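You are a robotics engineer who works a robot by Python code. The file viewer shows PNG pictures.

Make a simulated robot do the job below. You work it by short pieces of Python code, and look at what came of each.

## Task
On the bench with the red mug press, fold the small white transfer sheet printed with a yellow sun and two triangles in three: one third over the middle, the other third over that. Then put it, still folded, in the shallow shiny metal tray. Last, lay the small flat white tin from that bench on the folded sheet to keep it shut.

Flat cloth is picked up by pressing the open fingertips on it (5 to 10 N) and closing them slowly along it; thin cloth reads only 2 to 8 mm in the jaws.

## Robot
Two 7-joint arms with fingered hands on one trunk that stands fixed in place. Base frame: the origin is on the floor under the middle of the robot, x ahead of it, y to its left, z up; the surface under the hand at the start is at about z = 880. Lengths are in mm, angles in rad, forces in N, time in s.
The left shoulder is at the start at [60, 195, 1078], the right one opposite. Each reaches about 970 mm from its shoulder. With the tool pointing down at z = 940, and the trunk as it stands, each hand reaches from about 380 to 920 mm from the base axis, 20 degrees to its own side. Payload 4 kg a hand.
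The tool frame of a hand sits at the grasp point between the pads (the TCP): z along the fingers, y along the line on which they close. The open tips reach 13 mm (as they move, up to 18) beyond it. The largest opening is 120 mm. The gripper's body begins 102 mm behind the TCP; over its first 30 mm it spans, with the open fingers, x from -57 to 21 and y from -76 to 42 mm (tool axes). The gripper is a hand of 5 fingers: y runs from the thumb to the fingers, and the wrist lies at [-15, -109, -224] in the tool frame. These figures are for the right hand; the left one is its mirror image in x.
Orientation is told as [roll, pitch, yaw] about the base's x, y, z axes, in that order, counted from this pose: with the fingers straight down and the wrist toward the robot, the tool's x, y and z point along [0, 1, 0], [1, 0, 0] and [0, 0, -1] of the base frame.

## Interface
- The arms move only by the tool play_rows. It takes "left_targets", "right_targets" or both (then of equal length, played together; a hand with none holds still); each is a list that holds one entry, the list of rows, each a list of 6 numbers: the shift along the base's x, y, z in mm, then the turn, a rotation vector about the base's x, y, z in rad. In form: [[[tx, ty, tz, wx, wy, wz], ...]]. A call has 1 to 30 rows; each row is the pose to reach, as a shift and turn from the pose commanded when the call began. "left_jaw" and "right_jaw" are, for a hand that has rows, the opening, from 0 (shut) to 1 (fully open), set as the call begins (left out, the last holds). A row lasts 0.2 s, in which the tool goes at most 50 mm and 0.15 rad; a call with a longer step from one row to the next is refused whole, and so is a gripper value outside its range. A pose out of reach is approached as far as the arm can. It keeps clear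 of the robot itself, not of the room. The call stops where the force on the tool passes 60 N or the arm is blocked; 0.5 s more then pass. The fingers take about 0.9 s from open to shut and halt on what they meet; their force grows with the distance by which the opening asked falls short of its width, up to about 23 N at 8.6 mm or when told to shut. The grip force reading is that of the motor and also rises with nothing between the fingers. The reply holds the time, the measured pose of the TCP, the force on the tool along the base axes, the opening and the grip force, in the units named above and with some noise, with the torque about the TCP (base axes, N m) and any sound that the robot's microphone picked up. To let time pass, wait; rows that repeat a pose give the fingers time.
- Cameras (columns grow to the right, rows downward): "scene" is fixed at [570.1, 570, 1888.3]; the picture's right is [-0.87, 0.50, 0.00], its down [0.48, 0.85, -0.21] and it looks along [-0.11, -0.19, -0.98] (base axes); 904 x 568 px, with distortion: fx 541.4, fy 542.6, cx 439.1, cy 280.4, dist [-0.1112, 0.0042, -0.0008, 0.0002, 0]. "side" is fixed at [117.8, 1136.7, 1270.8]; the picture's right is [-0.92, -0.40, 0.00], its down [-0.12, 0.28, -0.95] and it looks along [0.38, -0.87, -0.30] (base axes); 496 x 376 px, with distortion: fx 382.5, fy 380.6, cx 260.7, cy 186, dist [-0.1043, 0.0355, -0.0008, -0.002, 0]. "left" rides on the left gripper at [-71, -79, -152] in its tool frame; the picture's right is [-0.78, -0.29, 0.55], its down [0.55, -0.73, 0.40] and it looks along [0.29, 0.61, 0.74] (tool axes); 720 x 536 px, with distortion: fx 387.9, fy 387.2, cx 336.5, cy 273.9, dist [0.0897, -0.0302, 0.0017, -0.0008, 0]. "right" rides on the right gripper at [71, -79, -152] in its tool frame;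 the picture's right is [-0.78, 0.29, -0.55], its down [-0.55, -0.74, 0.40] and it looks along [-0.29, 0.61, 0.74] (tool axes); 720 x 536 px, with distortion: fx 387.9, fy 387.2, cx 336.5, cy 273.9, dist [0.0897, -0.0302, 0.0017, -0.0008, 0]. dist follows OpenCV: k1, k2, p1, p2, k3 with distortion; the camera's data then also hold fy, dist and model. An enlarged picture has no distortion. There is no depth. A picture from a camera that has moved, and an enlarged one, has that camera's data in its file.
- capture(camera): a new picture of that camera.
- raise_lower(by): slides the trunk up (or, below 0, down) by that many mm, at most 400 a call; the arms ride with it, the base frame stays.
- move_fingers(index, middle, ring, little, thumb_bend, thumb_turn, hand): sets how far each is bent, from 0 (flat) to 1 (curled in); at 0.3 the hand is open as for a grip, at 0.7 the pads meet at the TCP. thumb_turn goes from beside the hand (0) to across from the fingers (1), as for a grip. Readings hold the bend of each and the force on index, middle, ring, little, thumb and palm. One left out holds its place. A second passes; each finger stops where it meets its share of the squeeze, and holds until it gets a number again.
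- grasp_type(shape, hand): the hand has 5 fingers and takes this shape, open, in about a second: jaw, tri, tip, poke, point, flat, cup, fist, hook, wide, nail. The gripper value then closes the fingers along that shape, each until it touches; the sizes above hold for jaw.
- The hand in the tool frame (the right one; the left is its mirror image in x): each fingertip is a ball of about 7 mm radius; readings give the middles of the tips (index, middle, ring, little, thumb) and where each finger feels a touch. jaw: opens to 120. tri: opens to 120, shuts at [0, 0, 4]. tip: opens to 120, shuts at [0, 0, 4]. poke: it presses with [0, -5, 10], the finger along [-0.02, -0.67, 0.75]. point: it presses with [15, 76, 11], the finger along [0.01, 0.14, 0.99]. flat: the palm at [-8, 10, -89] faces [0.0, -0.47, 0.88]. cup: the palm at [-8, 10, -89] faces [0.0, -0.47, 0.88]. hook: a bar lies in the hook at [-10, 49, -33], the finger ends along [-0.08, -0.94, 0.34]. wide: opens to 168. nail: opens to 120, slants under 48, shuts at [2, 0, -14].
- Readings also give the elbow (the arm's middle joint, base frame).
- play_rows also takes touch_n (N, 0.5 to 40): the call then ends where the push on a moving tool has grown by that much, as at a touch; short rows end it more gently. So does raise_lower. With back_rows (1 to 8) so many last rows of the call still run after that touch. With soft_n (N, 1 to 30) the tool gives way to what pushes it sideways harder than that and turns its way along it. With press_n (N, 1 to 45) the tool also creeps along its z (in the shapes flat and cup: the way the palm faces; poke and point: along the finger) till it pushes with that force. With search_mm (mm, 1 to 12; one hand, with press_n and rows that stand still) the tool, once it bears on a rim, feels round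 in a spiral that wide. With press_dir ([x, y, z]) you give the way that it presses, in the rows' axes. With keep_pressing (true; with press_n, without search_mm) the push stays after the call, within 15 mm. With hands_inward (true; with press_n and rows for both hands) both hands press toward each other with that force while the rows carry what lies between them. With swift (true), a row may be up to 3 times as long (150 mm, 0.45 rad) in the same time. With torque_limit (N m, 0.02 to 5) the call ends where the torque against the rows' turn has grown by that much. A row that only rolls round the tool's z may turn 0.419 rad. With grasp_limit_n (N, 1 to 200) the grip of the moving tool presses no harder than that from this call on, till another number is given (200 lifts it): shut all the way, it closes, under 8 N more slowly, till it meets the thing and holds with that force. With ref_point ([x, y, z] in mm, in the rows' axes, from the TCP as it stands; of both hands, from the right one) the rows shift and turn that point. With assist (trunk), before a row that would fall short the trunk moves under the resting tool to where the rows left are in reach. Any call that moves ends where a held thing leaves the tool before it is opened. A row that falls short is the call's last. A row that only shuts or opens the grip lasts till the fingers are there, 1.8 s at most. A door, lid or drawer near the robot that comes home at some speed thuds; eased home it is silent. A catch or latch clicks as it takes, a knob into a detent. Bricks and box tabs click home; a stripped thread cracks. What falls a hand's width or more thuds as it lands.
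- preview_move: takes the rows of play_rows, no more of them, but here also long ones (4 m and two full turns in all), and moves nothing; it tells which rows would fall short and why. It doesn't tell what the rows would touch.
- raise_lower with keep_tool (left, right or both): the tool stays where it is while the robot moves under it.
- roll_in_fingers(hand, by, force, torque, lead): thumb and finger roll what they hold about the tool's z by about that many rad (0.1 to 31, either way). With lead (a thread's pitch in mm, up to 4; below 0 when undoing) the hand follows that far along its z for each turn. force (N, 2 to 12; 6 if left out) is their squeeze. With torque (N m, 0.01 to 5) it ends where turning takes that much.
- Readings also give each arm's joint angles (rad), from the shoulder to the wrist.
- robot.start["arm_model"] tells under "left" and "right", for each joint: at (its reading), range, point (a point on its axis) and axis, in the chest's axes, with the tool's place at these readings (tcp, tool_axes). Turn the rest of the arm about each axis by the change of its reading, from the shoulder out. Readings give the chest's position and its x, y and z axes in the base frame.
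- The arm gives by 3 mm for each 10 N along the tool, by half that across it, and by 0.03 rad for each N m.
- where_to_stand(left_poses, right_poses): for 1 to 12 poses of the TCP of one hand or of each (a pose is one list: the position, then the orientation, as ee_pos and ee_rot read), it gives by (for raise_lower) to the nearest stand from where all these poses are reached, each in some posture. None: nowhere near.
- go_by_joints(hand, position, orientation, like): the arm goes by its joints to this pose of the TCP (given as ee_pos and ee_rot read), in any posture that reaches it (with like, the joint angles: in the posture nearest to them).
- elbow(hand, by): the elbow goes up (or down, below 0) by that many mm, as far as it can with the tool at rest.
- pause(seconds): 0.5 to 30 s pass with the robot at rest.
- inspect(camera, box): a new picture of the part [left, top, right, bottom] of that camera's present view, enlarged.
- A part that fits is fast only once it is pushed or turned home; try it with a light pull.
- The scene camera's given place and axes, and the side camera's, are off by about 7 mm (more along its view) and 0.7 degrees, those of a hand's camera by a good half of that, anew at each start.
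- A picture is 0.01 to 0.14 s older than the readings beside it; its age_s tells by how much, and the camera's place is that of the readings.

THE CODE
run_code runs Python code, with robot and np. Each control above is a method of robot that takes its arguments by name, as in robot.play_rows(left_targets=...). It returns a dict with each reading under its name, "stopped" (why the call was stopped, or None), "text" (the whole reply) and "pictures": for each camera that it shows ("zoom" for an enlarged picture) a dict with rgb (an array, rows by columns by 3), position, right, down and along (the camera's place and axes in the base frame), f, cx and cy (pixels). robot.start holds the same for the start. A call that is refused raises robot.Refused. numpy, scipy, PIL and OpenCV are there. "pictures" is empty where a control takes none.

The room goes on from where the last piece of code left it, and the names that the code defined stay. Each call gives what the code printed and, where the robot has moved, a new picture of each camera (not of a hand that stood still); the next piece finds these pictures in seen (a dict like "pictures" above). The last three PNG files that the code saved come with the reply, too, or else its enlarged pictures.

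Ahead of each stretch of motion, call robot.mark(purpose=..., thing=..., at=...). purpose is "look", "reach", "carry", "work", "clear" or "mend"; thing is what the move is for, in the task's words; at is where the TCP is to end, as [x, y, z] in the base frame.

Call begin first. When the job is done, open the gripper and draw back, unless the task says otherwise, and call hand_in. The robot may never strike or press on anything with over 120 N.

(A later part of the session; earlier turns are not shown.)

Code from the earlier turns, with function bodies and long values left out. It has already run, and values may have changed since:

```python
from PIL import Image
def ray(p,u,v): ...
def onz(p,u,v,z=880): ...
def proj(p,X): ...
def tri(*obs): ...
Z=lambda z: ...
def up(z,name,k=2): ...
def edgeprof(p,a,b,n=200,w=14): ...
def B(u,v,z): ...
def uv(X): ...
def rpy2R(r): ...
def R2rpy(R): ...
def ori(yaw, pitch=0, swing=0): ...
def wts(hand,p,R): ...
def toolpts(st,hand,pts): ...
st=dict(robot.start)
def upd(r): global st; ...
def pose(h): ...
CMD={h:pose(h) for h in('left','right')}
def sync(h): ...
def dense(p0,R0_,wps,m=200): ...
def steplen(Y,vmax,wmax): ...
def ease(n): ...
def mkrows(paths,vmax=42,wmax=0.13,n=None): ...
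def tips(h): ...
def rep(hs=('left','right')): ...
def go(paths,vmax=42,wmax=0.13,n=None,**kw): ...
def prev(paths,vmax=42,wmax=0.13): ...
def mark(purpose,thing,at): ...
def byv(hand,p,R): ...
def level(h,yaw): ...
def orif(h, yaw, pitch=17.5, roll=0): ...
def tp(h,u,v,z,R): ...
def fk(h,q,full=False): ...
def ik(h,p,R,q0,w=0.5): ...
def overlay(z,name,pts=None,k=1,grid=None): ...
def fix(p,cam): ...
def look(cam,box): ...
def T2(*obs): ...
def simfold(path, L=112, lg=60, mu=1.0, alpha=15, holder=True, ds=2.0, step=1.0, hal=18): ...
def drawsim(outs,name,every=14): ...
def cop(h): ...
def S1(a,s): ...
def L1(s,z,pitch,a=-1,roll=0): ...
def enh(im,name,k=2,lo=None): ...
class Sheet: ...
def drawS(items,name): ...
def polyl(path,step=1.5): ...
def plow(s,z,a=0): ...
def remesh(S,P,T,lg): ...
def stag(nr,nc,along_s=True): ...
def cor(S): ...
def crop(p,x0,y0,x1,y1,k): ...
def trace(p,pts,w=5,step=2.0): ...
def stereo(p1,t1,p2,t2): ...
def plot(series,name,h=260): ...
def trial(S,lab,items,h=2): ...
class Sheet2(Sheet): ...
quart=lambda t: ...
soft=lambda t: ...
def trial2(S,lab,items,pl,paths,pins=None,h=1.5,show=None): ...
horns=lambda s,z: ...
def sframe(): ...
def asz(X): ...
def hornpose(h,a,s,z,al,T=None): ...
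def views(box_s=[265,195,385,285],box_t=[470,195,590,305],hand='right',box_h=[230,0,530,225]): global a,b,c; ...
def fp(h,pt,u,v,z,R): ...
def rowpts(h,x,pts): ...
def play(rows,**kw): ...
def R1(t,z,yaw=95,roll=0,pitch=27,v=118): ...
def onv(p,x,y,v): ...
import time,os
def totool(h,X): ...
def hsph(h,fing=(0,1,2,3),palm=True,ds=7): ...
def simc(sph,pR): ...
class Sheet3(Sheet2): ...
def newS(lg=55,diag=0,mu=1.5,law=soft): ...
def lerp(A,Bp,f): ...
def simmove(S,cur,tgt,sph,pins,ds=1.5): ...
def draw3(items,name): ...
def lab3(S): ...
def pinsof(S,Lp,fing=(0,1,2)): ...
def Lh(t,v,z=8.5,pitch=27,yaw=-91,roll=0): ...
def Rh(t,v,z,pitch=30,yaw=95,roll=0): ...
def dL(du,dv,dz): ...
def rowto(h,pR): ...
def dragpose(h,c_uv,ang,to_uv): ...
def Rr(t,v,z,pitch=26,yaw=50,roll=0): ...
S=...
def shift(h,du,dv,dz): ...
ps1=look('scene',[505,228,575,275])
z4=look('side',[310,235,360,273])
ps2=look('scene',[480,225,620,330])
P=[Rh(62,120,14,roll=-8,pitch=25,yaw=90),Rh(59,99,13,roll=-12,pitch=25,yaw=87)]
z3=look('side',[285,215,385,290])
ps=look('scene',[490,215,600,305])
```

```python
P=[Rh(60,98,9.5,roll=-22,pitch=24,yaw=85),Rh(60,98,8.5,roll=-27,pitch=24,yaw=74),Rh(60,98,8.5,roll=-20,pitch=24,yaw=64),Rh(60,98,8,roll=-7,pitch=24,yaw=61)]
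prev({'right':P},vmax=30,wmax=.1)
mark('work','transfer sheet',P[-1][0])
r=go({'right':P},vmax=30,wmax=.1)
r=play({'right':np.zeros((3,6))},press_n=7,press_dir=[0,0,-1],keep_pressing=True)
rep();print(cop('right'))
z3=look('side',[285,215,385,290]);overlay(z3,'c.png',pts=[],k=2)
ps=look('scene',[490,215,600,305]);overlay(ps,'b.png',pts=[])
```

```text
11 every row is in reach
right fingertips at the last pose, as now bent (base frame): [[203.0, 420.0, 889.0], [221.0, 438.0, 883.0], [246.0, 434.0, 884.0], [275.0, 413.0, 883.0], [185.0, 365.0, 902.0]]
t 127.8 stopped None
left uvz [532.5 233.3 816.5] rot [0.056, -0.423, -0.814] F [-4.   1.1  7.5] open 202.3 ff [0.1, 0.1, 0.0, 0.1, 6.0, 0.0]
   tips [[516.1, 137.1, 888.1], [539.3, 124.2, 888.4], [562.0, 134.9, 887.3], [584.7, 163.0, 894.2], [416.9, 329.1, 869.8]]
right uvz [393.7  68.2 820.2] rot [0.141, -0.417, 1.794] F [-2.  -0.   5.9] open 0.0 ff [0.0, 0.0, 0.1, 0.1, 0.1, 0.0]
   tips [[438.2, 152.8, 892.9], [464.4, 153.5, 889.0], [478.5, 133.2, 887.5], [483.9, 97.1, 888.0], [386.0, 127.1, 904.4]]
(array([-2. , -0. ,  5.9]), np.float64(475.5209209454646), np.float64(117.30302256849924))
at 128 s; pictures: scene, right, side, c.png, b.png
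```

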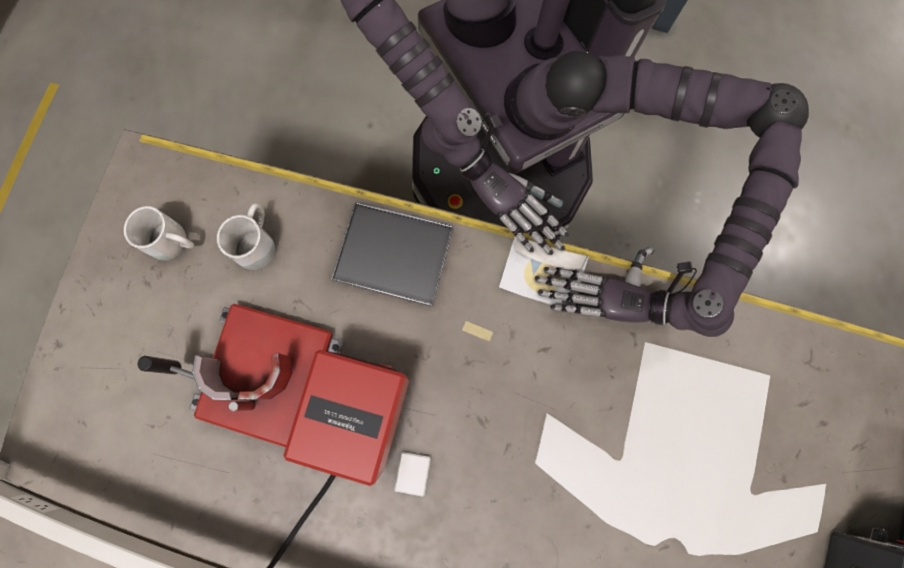

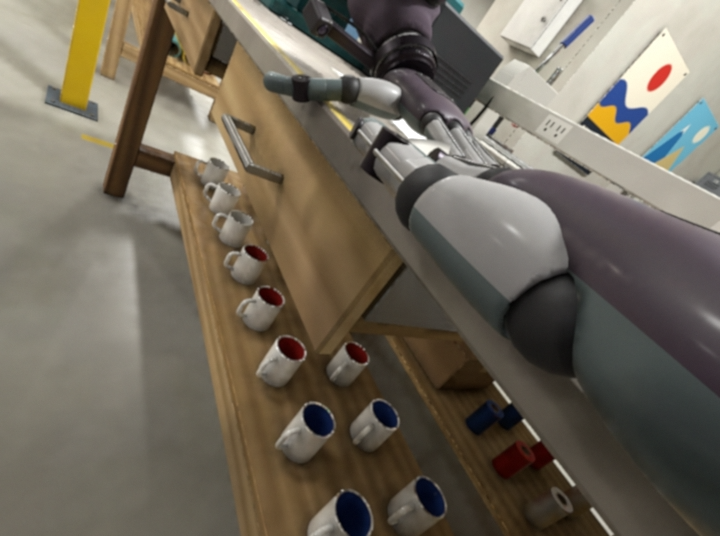

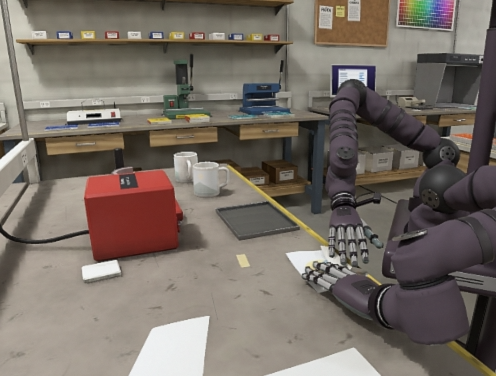

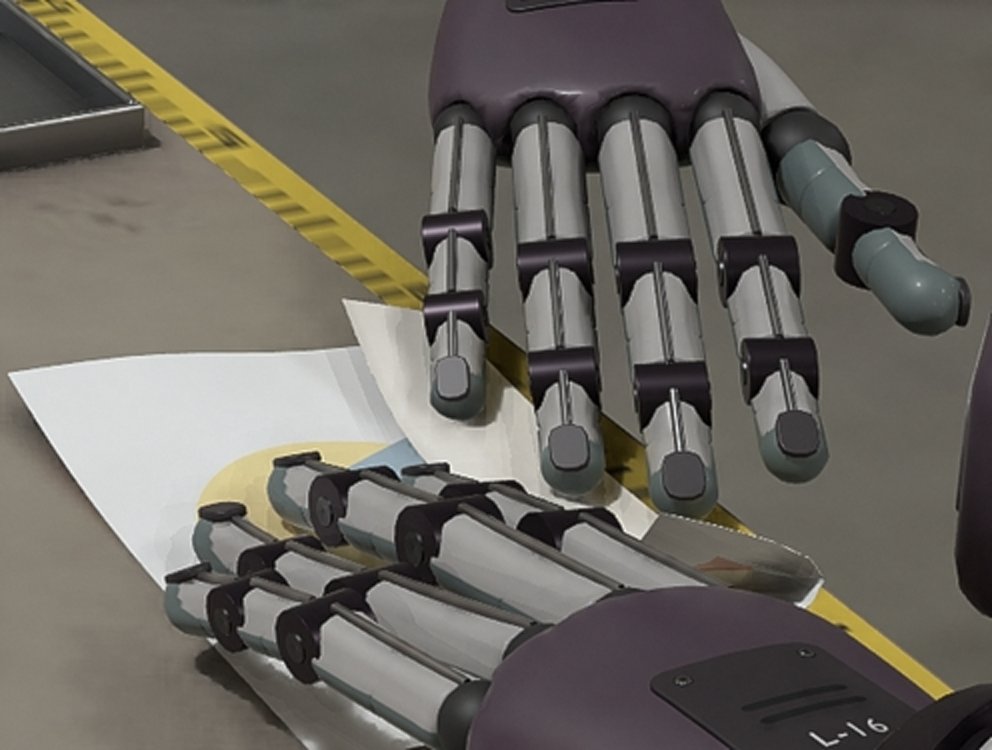

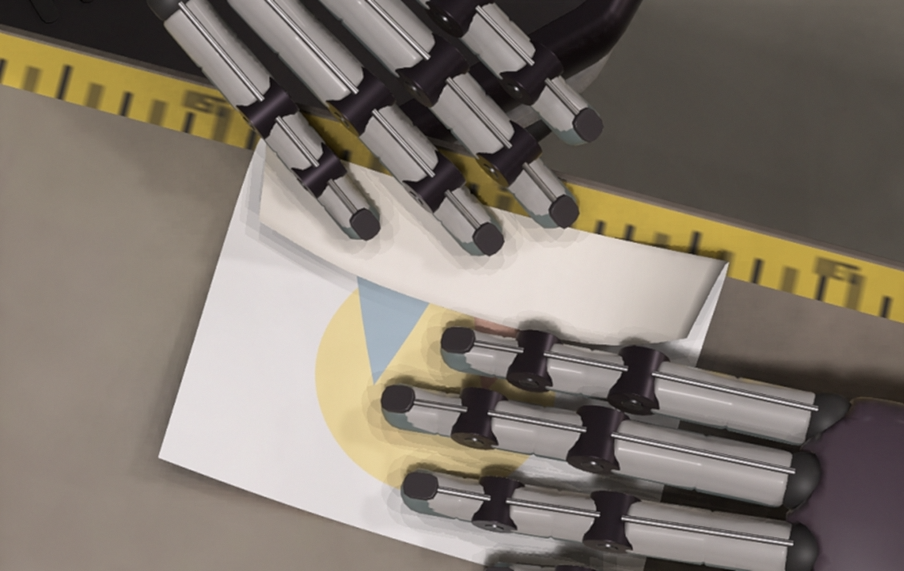

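```python
SU0,SV0=422.,53.
sync('left')
P=[Lh(95,137,24,pitch=23,yaw=-91,roll=2),Lh(125,140,42,pitch=21,yaw=-94,roll=0),Lh(168,142,40,pitch=20,yaw=-98,roll=0)]
mark('reach','transfer sheet',P[-1][0])
r=go({'left':P},vmax=22)
if r['stopped']: r=go({'left':P[1:]},vmax=22)
rep();print(cop('right'))
z3=look('side',[275,215,385,300]);overlay(z3,'c.png',pts=[],k=2)
ps=look('scene',[485,220,600,320]);overlay(ps,'b.png',pts=[])
pl=look('left',[200,0,500,225]);overlay(pl,'a.png',pts=[])
```

```text
STOP: stopped in row 3 (left hand): the held thing left the tool; the commanded pose is now the measured one
t 130.8 stopped None
left uvz [614.3 241.7 855.2] rot [0.002, -0.35, -0.919] F [ 0.8 -0.1 -0.7] open 202.1 ff [0.1, 0.1, 0.1, 0.1, 0.0, 0.0]
   tips [[588.8, 142.8, 920.2], [610.1, 127.2, 918.5], [633.5, 137.2, 913.5], [660.2, 159.6, 924.8], [514.7, 346.1, 917.8]]
right uvz [394.8  69.  819.8] rot [0.144, -0.419, 1.793] F [-0.1  0.6  7.3] open 0.0 ff [0.1, 0.0, 0.0, 0.1, 0.0, 0.0]
   tips [[439.4, 153.4, 892.7], [465.8, 154.2, 888.6], [478.9, 134.3, 886.7], [486.6, 97.6, 886.1], [387.2, 127.7, 904.1]]
(array([-0.1,  0.6,  7.3]), np.float64(486.67156966848586), np.float64(122.1105606349328))
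at 131 s; pictures: scene, left, side, c.png, b.png, a.png
```

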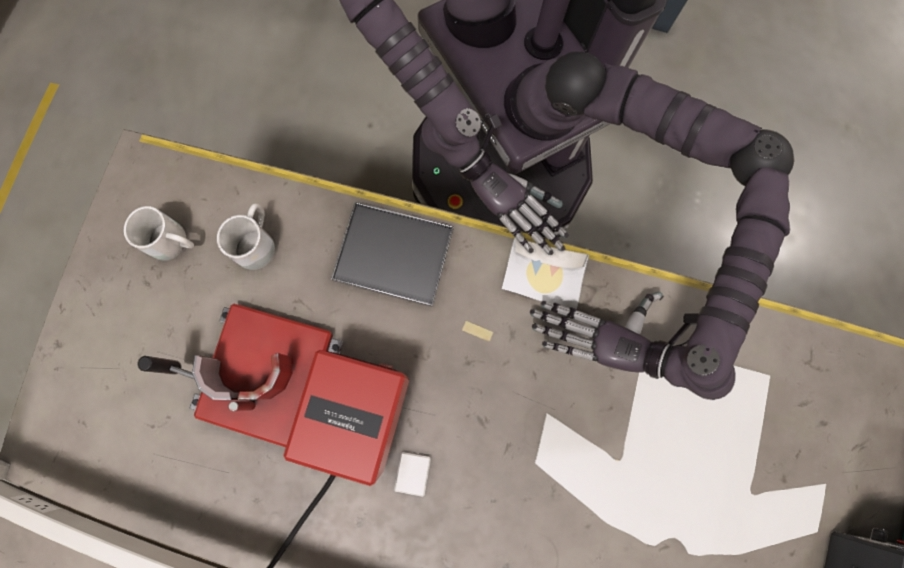

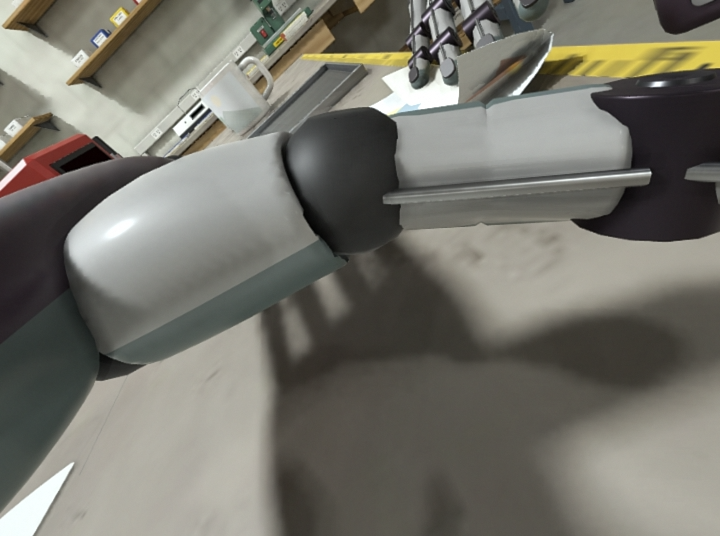

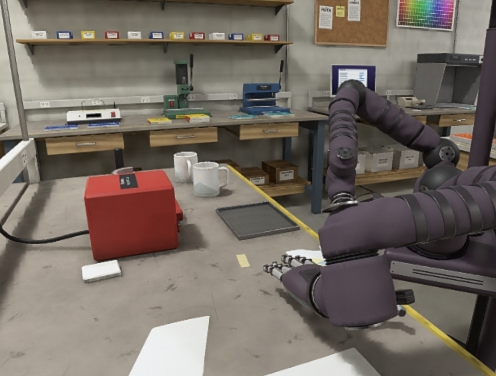

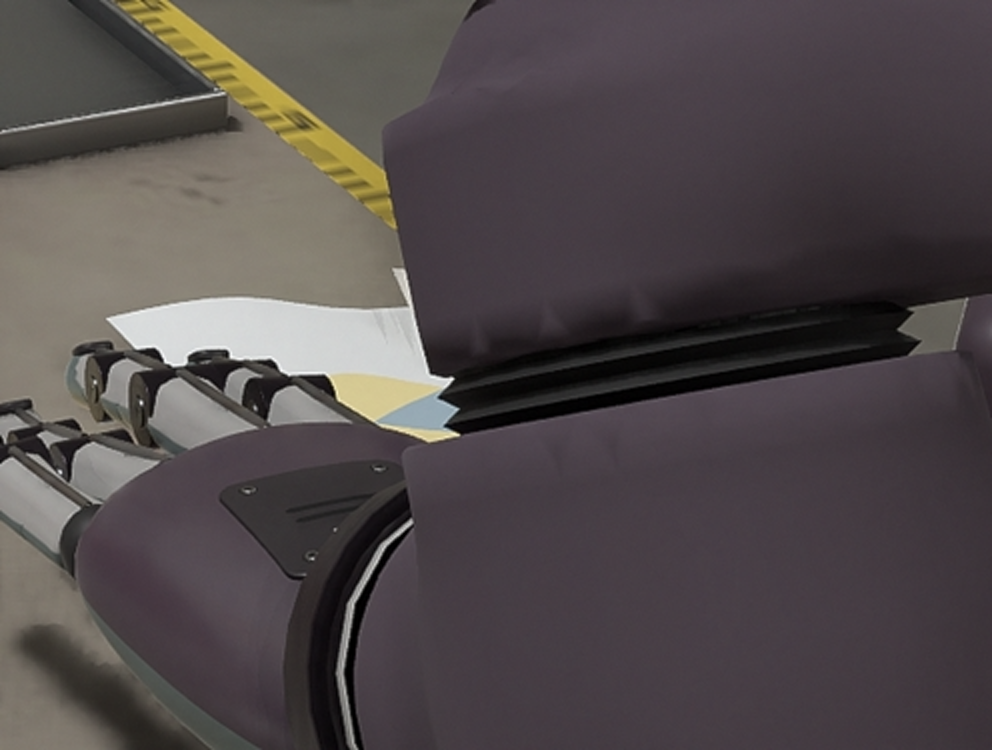

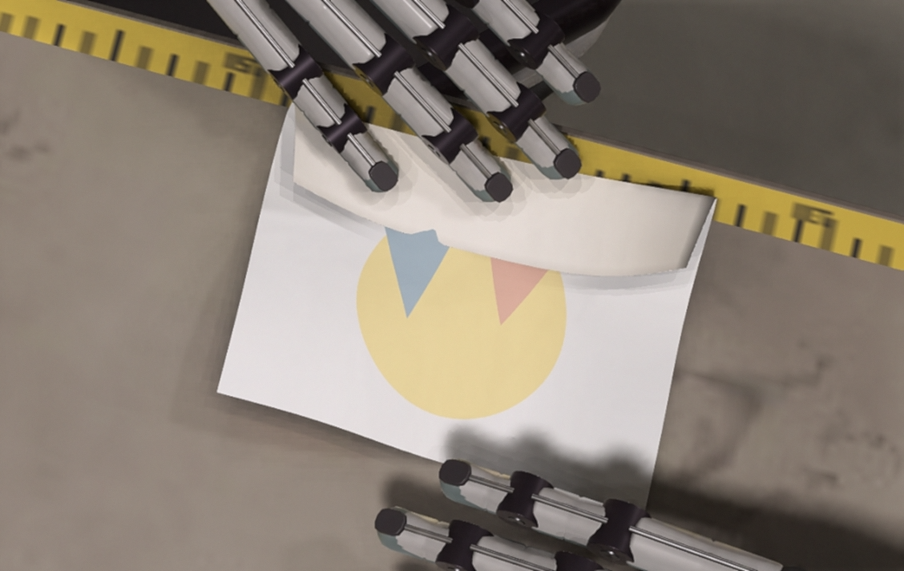

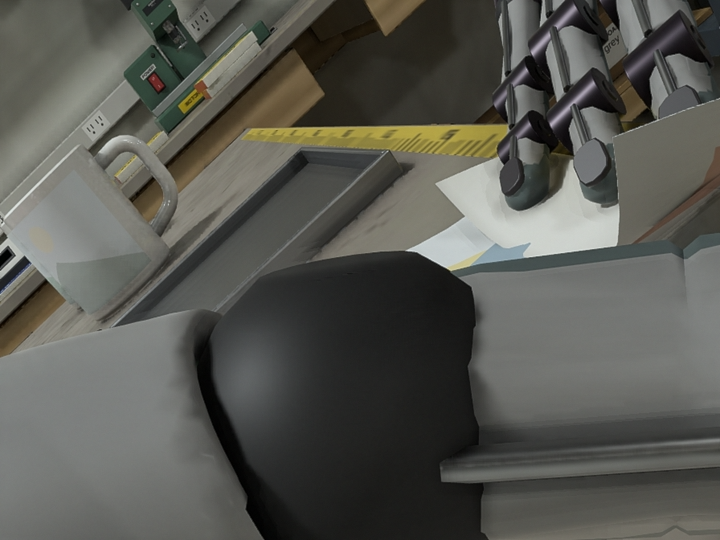

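```python
print('farR',T2((ps,217,392),(z3,106/2,319/2)))
ts=trace(ps,[(219,386),(232,335),(250,265),(268,195),(283,135)],w=5)
tz=trace(z3,np.array([(110,318),(160,305),(220,297),(270,299),(330,307),(390,307)])/2,w=2.5,step=1)
print(np.round(stereo(z3,tz[::14],ps,ts),1))
z4=look('side',[280,242,310,265]);overlay(z4,'c.png',pts=[],k=2)
ps1=look('scene',[495,265,590,312]);overlay(ps1,'b.png',pts=[])
pl=look('left',[360,10,580,140]);overlay(pl,'a.png',pts=[])
```

```text
farR (array([575.1,  60.5, 893.5]), [0.8, 0.8])
[[573.1  59.9 893.9]
 [565.6  60.  894.2]
 [558.1  60.  894.4]
 [550.4  60.1 894.4]
 [542.6  60.  893.5]
 [534.7  60.  892.2]
 [526.7  60.  889.9]
 [518.6  60.  887.3]
 [510.5  59.9 884.7]
 [502.4  59.9 882.8]
 [494.2  59.9 881.6]]
at 131 s; pictures: c.png, b.png, a.png
```

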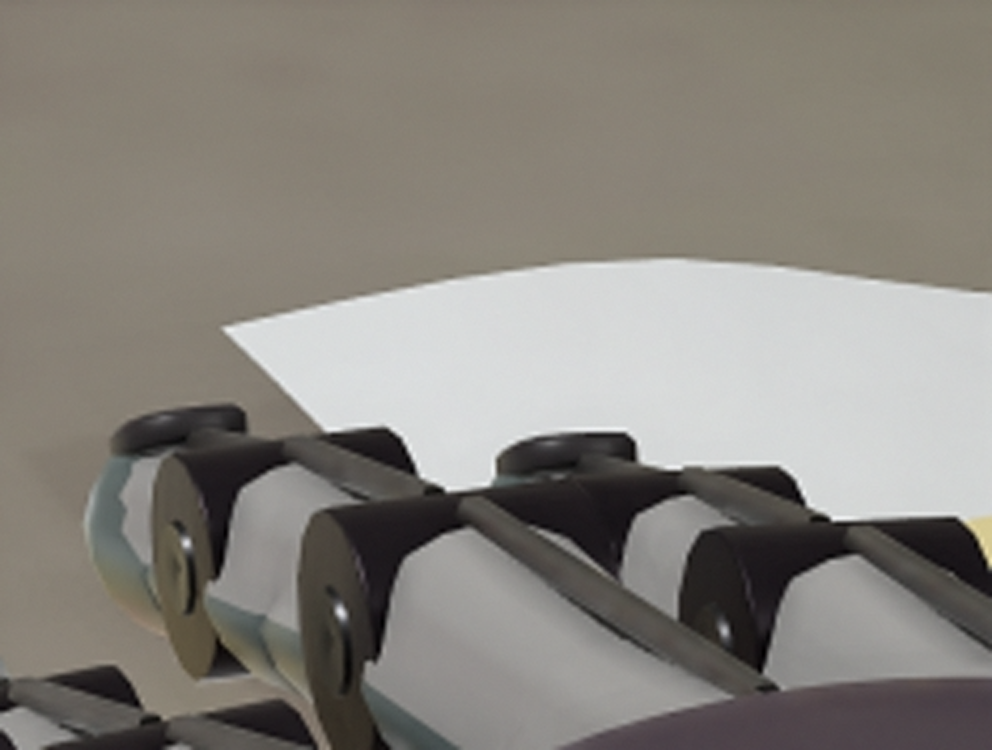

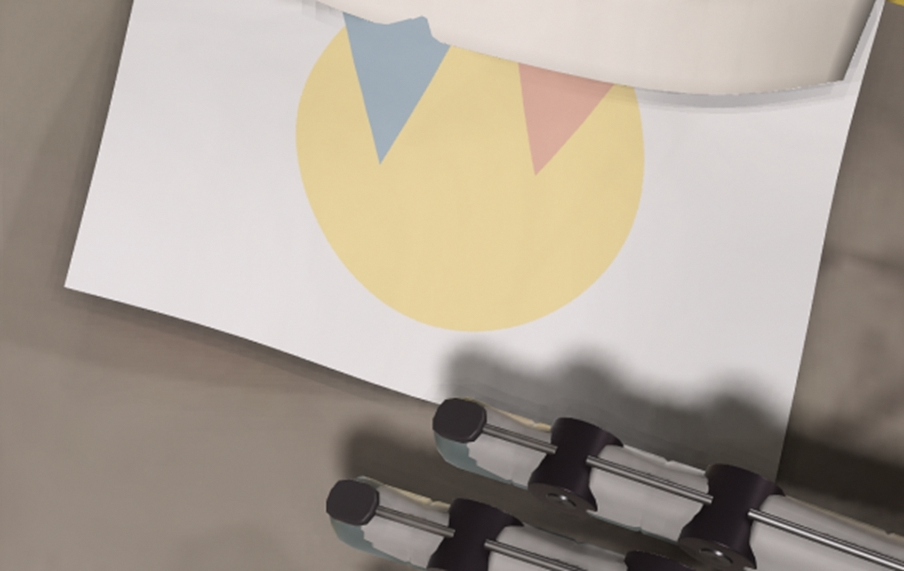

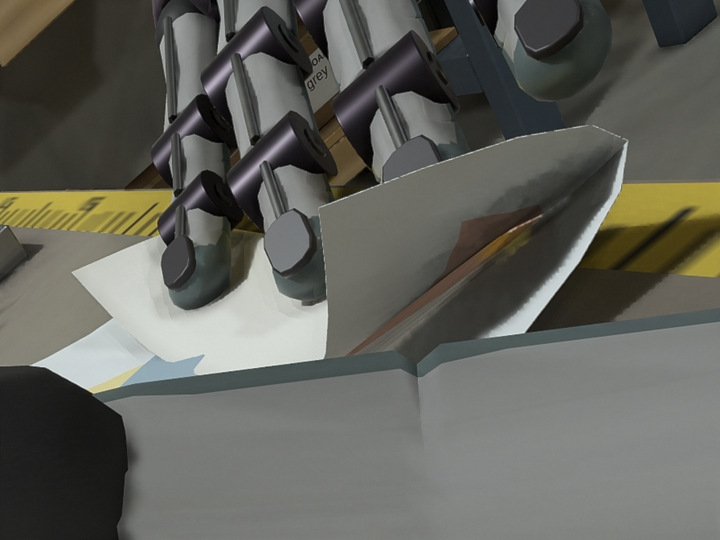

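```python
te=trace(ps1,[(68,288),(200,325),(300,360),(400,393),(430,402)],w=5)
for q in te[::20]: print(np.round(q),uv(onz(ps1,*q,880)),uv(onz(ps1,*q,893.5))[0])
tz=trace(z4,np.array([(225,331),(270,375),(320,423)])/2,w=3,step=1)
print(np.round(stereo(z4,tz[::10],ps1,te),1))
ps2=look('scene',[498,282,553,308]);g=ps2['rgb'].astype(float)
Image.fromarray(np.clip((g-60)*2.2,0,255).astype(np.uint8)).save('b.png')
pr=look('right',[330,80,510,215]);overlay(pr,'a.png',pts=[])
```

```text
[ 68. 288.] [572.8  61.8 880. ] 575.8468614956137
[107. 298.] [572.7  69.9 880. ] 575.8143576558103
[146. 308.] [572.7  78.  880. ] 575.7765687710736
[184. 319.] [572.9  86.  880. ] 575.9828379907816
[222. 331.] [573.2  94.  880. ] 576.233005817343
[260. 343.] [573.6 102.1 880. ] 576.6411863570574
[298. 356.] [574.2 110.  880. ] 577.244341233846
[336. 370.] [575. 118. 880.] 577.9904577160535
[373. 383.] [575.6 126.  880. ] 578.5943126520604
[411. 396.] [576.1 133.9 880. ] 579.1422297932106
[[576.4  65.2 896.1]
 [576.4  67.5 896. ]
 [576.4  70.2 896.2]
 [576.5  72.7 896.3]
 [576.5  75.1 896.3]
 [576.5  77.5 896.4]
 [576.6  80.1 896.5]]
at 131 s; pictures: b.png, a.png
```

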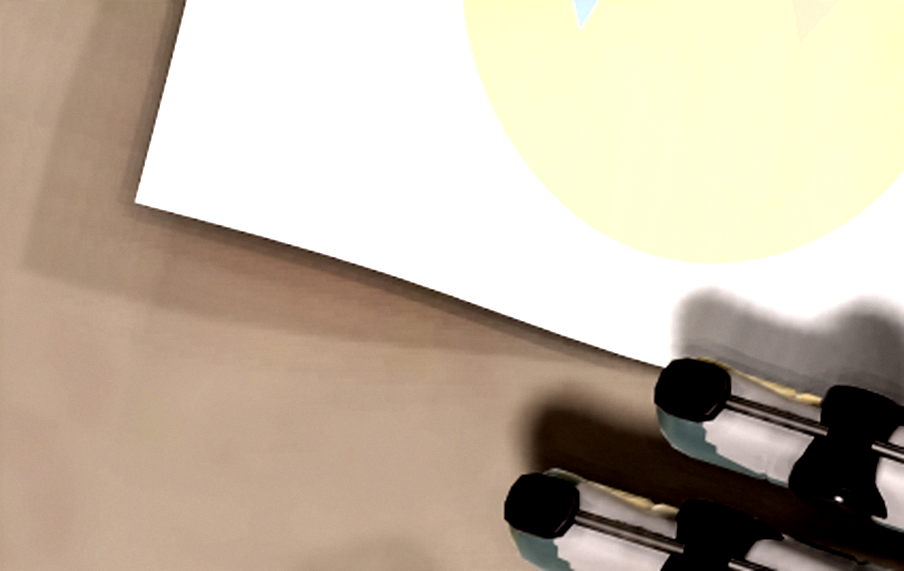

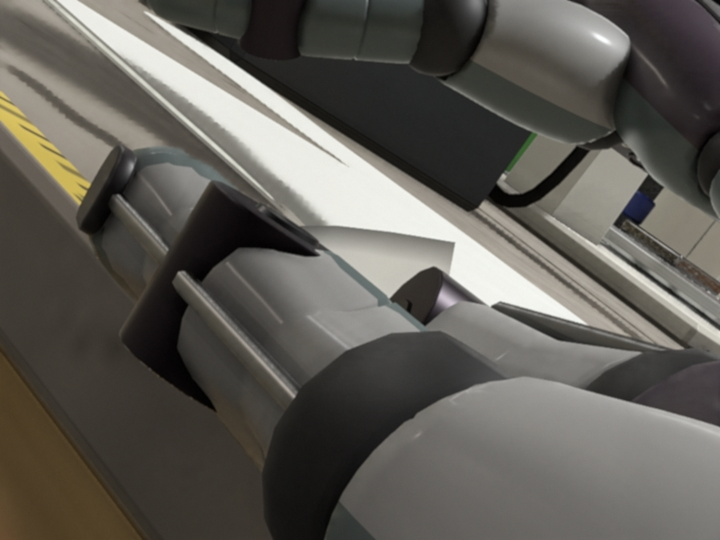

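```python
SU0,SV0=426.,60.
sync('right')
def lab4(S): return 'F%.1f '%S.fmax+' '.join('(%d,%d,%d)'%(S.X[i,0]+75,S.X[i,1],S.X[i,2]) for i in (72,76,78,80))
def draw4(items,name):
    its=[]
    for lab,X,E,C in items: its.append((lab,X[::-1].copy(),80-E,C))
    draw3(its,name)
def run2(path,mu_,show,items,tag=''):
    global S
    sph={'right':hsph('left',(0,1),True),'left':hsph('right',(1,2,3),False)};sph['left'][:,3]-=1.5
    S=newS(mu=mu_,lg=65);S.edge=-200;pins=[S.pin(61-75,38),S.pin(53-75,74),S.pin(40-75,94)]
    t_,s_,z_,yw,pt=path[0]
    cur={'right':Lh(t_,SV0+s_,-14,pitch=pt,yaw=yw),'left':(CMD['right'][0]+[0,0,1.5],CMD['right'][1])}
    for k,(t_,s_,z_,yw,pt) in enumerate(path):
        C=simmove(S,cur,{'right':Lh(t_,SV0+s_,z_,pitch=pt,yaw=yw)},sph,pins,ds=2)
        if k in show: items.append((f'{tag} mu{mu_} {t_},{z_} '+lab4(S),S.X.copy(),S.E,C))
pathB=[(140,90,8,-125,24),(133,90,26,-118,26),(118,90,42,-105,30),(98,92,50,-96,33),(78,95,46,-92,33),(66,100,33,-92,30),(63,104,20,-92,26),(63,106,11,-92,22)]
t0=time.time();items=[]
run2(pathB,2.5,(2,3,4,5,6,7),items)
draw4(items,'a.png');print(time.time()-t0)
```

```text
15.269404649734497
at 131 s; pictures: a.png
```

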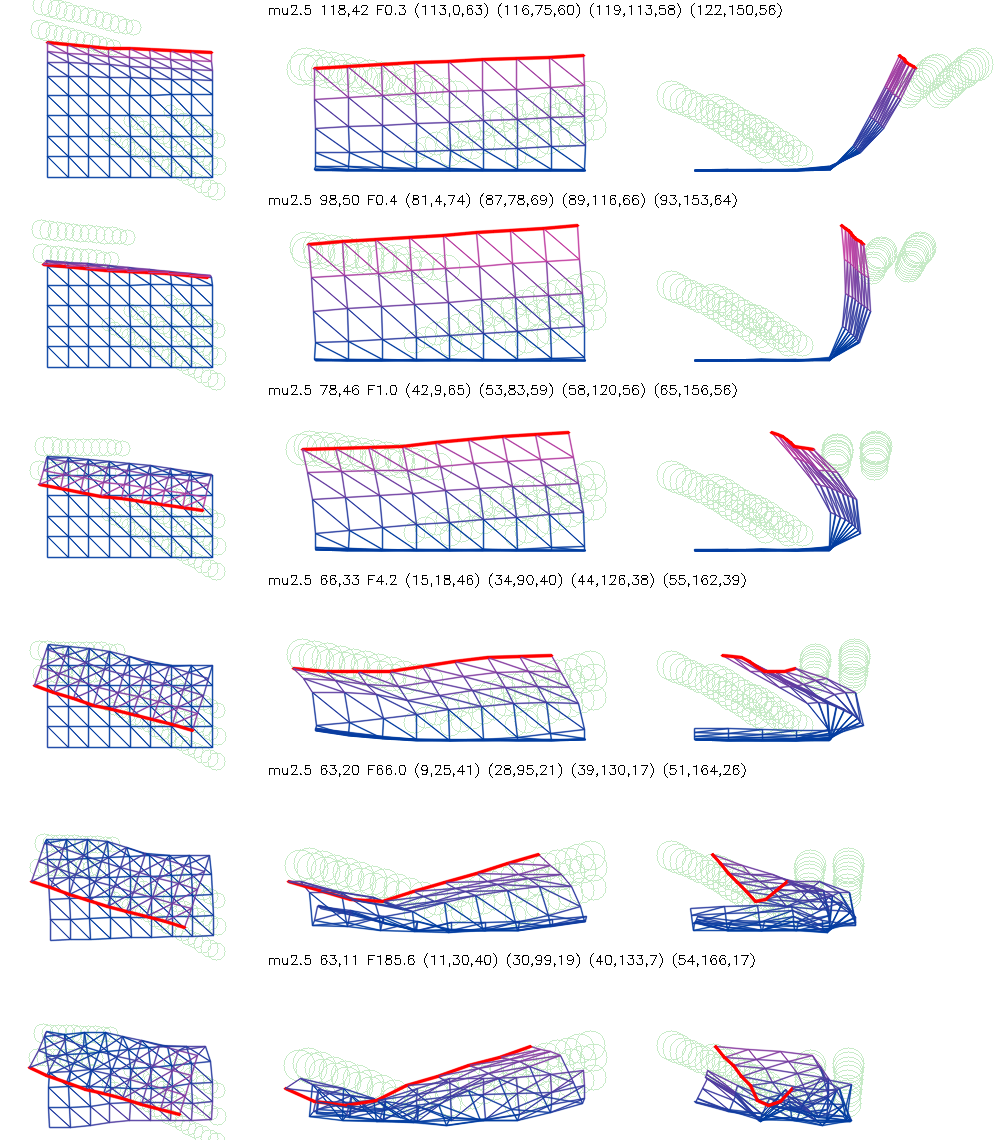

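```python
pathB=[(140,106,8,-125,24),(133,106,26,-118,26),(118,106,42,-105,30),(98,106,49,-96,33),(80,106,45,-92,33),(69,106,33,-92,30),(66,106,21,-92,26),(66,106,12,-92,22)]
t0=time.time();items=[]
run2(pathB,2.5,(3,4,5,6,7),items)
draw4(items,'a.png');print(time.time()-t0)
```

```text
12.139013290405273
at 131 s; pictures: a.png
```

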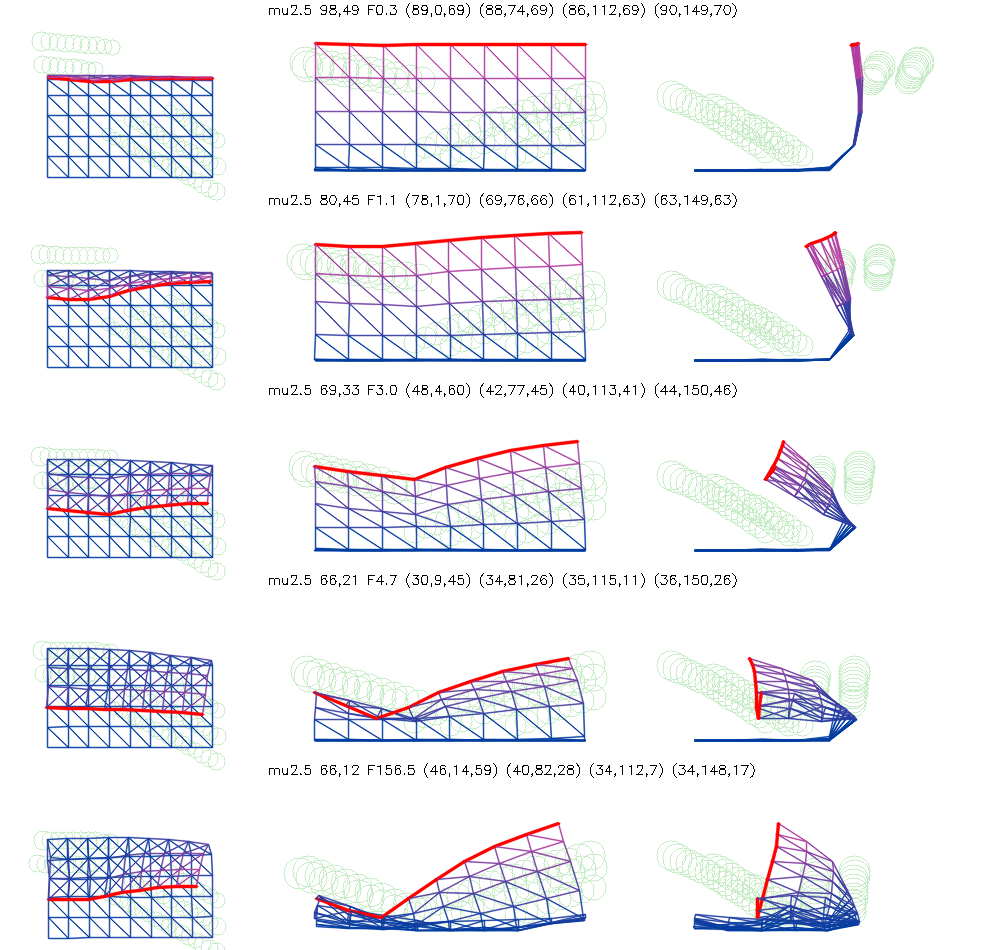

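```python
pathB=[(140,118,8,-125,24),(133,118,26,-118,26),(118,118,42,-105,30),(98,118,49,-96,33),(80,118,45,-92,33),(69,118,33,-92,30),(66,118,21,-92,26),(66,118,12,-92,22)]
t0=time.time();items=[]
run2(pathB,3.0,(4,6,7),items);run2(pathB,1.5,(4,6,7),items)
draw4(items,'a.png');print(time.time()-t0)
```

```text
27.59979248046875
at 131 s; pictures: a.png
```

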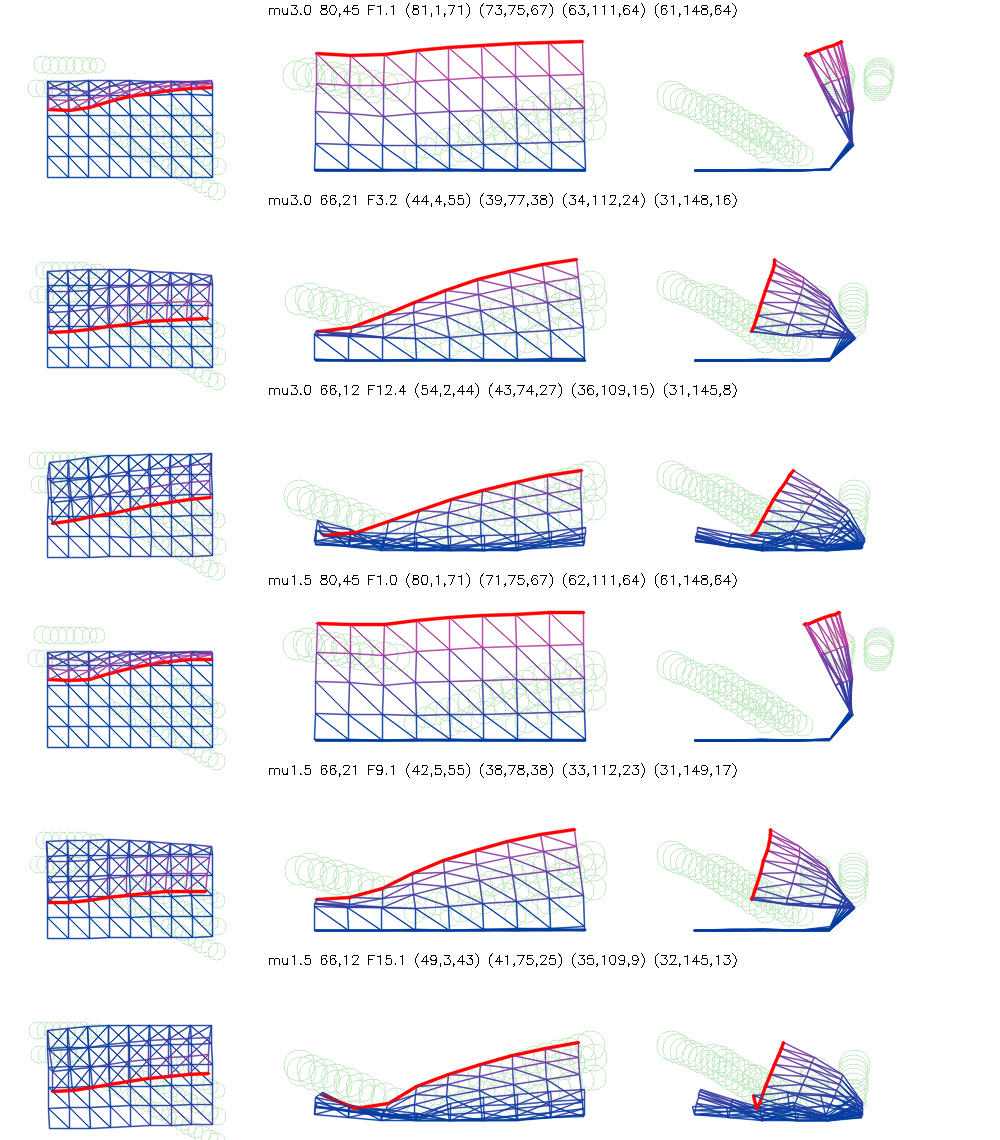

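```python
print(st['left_fingertips'],st['left_bend'])
full=look('scene',[0,0,904,568])
pS=seen['scene']
print('shirt',[np.round(uv(onz(pS,*x))[:2]).tolist() for x in [(645,343),(770,375),(623,458),(547,413),(535,462)]])
def chk(h,pR):
    P=np.r_[np.array(st[h+'_fingertips']),[[-71 if h=='left' else 71,-79,-152],[15 if h=='left' else -15,-109,-224],[8 if h=='left' else -8,10,-89]]]
    return np.round([uv(pR[0]+pR[1]@x)-[0,0,880] for x in P]).astype(int).tolist()
for pt,ro_ in ((20,0),(16,2),(14,3)):
    for s_,yw in ((22,-122),(118,-122)):
        print(pt,ro_,s_,chk('left',Lh(142,SV0+s_,7,pitch=pt,yaw=yw,roll=ro_)))
P=[Lh(172,SV0+50,32,pitch=17,yaw=-112,roll=2),Lh(170,SV0+24,9,pitch=16,yaw=-122,roll=2),Lh(142,SV0+22,7,pitch=16,yaw=-122,roll=2),Lh(142,SV0+118,9,pitch=16,yaw=-122,roll=2)]
prev({'left':P},vmax=30)
```

```text
[[-12.1, 117.5, -26.3], [11.1, 128.8, -20.3], [33.0, 114.9, -20.1], [56.5, 94.6, -39.5], [-112.5, -63.3, -90.0]] [0.0, 0.0, 0.01, 0.0, 0.0, 0.0]
shirt [[607.0, 350.0], [605.0, 606.0], [824.0, 352.0], [780.0, 197.0], [870.0, 197.0]]
20 0 22 [[567, 82, 7], [580, 59, 6], [606, 59, 1], [639, 68, 12], [584, 298, 5], [638, 307, 58], [739, 306, 116], [649, 176, 29]]
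20 0 118 [[567, 178, 7], [580, 155, 6], [606, 155, 1], [639, 164, 12], [584, 394, 5], [638, 403, 58], [739, 402, 116], [649, 272, 29]]
16 2 22 [[567, 82, 7], [580, 59, 5], [606, 59, 2], [639, 68, 16], [583, 298, 15], [634, 304, 72], [731, 301, 136], [647, 175, 39]]
16 2 118 [[567, 178, 7], [580, 155, 5], [606, 155, 2], [639, 164, 16], [583, 394, 15], [634, 400, 72], [731, 397, 136], [647, 271, 39]]
14 3 22 [[567, 82, 7], [581, 59, 5], [606, 59, 3], [639, 68, 18], [583, 298, 20], [631, 303, 79], [726, 299, 146], [646, 174, 43]]
14 3 118 [[567, 178, 7], [581, 155, 5], [606, 155, 3], [639, 164, 18], [583, 394, 20], [631, 399, 79], [726, 395, 146], [646, 270, 43]]
10 every row is in reach
left fingertips at the last pose, as now bent (base frame): [[274.0, 527.0, 887.0], [300.0, 520.0, 885.0], [318.0, 538.0, 882.0], [334.0, 568.0, 896.0], [133.0, 691.0, 895.0]]
at 131 s; pictures: scene, side, 464_zoom.png
```

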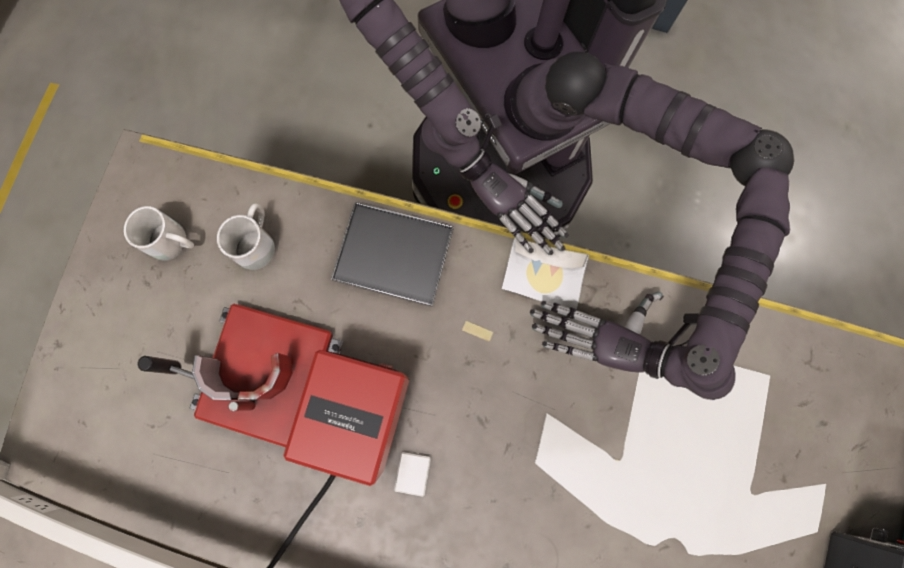

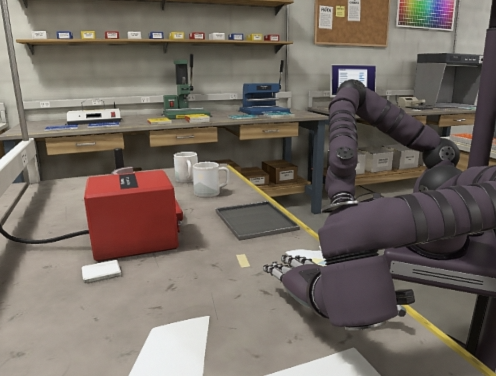

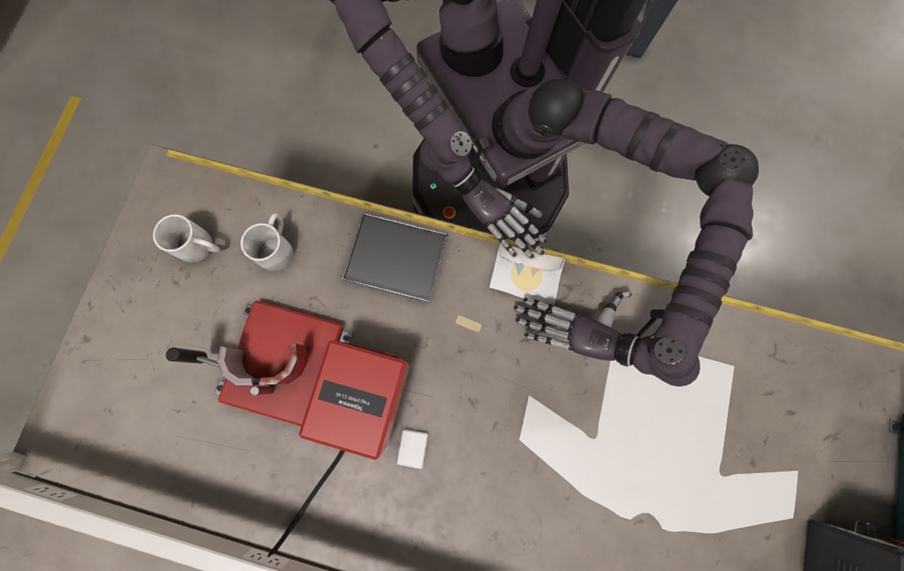

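```python
P=[Lh(174,SV0+52,32,pitch=17,yaw=-110,roll=3),Lh(171,SV0+26,11,pitch=14.5,yaw=-122,roll=5),Lh(161,SV0+22,6.5,pitch=14.5,yaw=-122,roll=5)]
mark('reach','transfer sheet',P[-1][0])
r=go({'left':P},vmax=22)
rep(['left'])
P=[Lh(141,SV0+22,6.5,pitch=14.5,yaw=-122,roll=5)]
r=go({'left':P},vmax=7)
rep()
ps=look('scene',[485,220,600,330]);overlay(ps,'b.png')
z3=look('side',[255,225,345,295]);overlay(z3,'c.png',k=2)
pl=look('left',[200,0,720,300]);overlay(pl,'a.png',pts=[])
```

```text
t 133.0 stopped None
left uvz [657.5 163.8 830.8] rot [0.092, -0.266, -1.365] F [0.5 0.5 3.7] open 202.2 ff [0.6, 1.1, 2.0, 0.0, 0.1, 0.1]
   tips [[586.9, 82.4, 885.9], [600.0, 59.0, 885.5], [625.6, 58.3, 884.2], [657.9, 68.4, 898.6], [601.7, 298.2, 890.7]]
t 134.5 stopped None
left uvz [638.9 163.6 832.2] rot [0.092, -0.264, -1.364] F [1.4 0.4 3.1] open 202.4 ff [0.4, 0.9, 1.8, 0.1, 0.1, 0.0]
   tips [[568.7, 81.8, 886.5], [581.5, 58.7, 886.6], [607.1, 58.1, 885.4], [639.4, 68.1, 899.9], [583.0, 297.9, 892.2]]
right uvz [395.5  67.5 819. ] rot [0.146, -0.423, 1.789] F [ 0.4 -0.8  7.9] open 0.0 ff [0.1, 0.0, 0.1, 0.0, 0.0, 0.1]
   tips [[440.3, 151.5, 892.3], [466.6, 152.2, 888.2], [479.8, 132.7, 885.4], [486.5, 96.3, 886.3], [388.0, 125.9, 903.6]]
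at 134 s; pictures: scene, left, side, b.png, c.png, a.png
```

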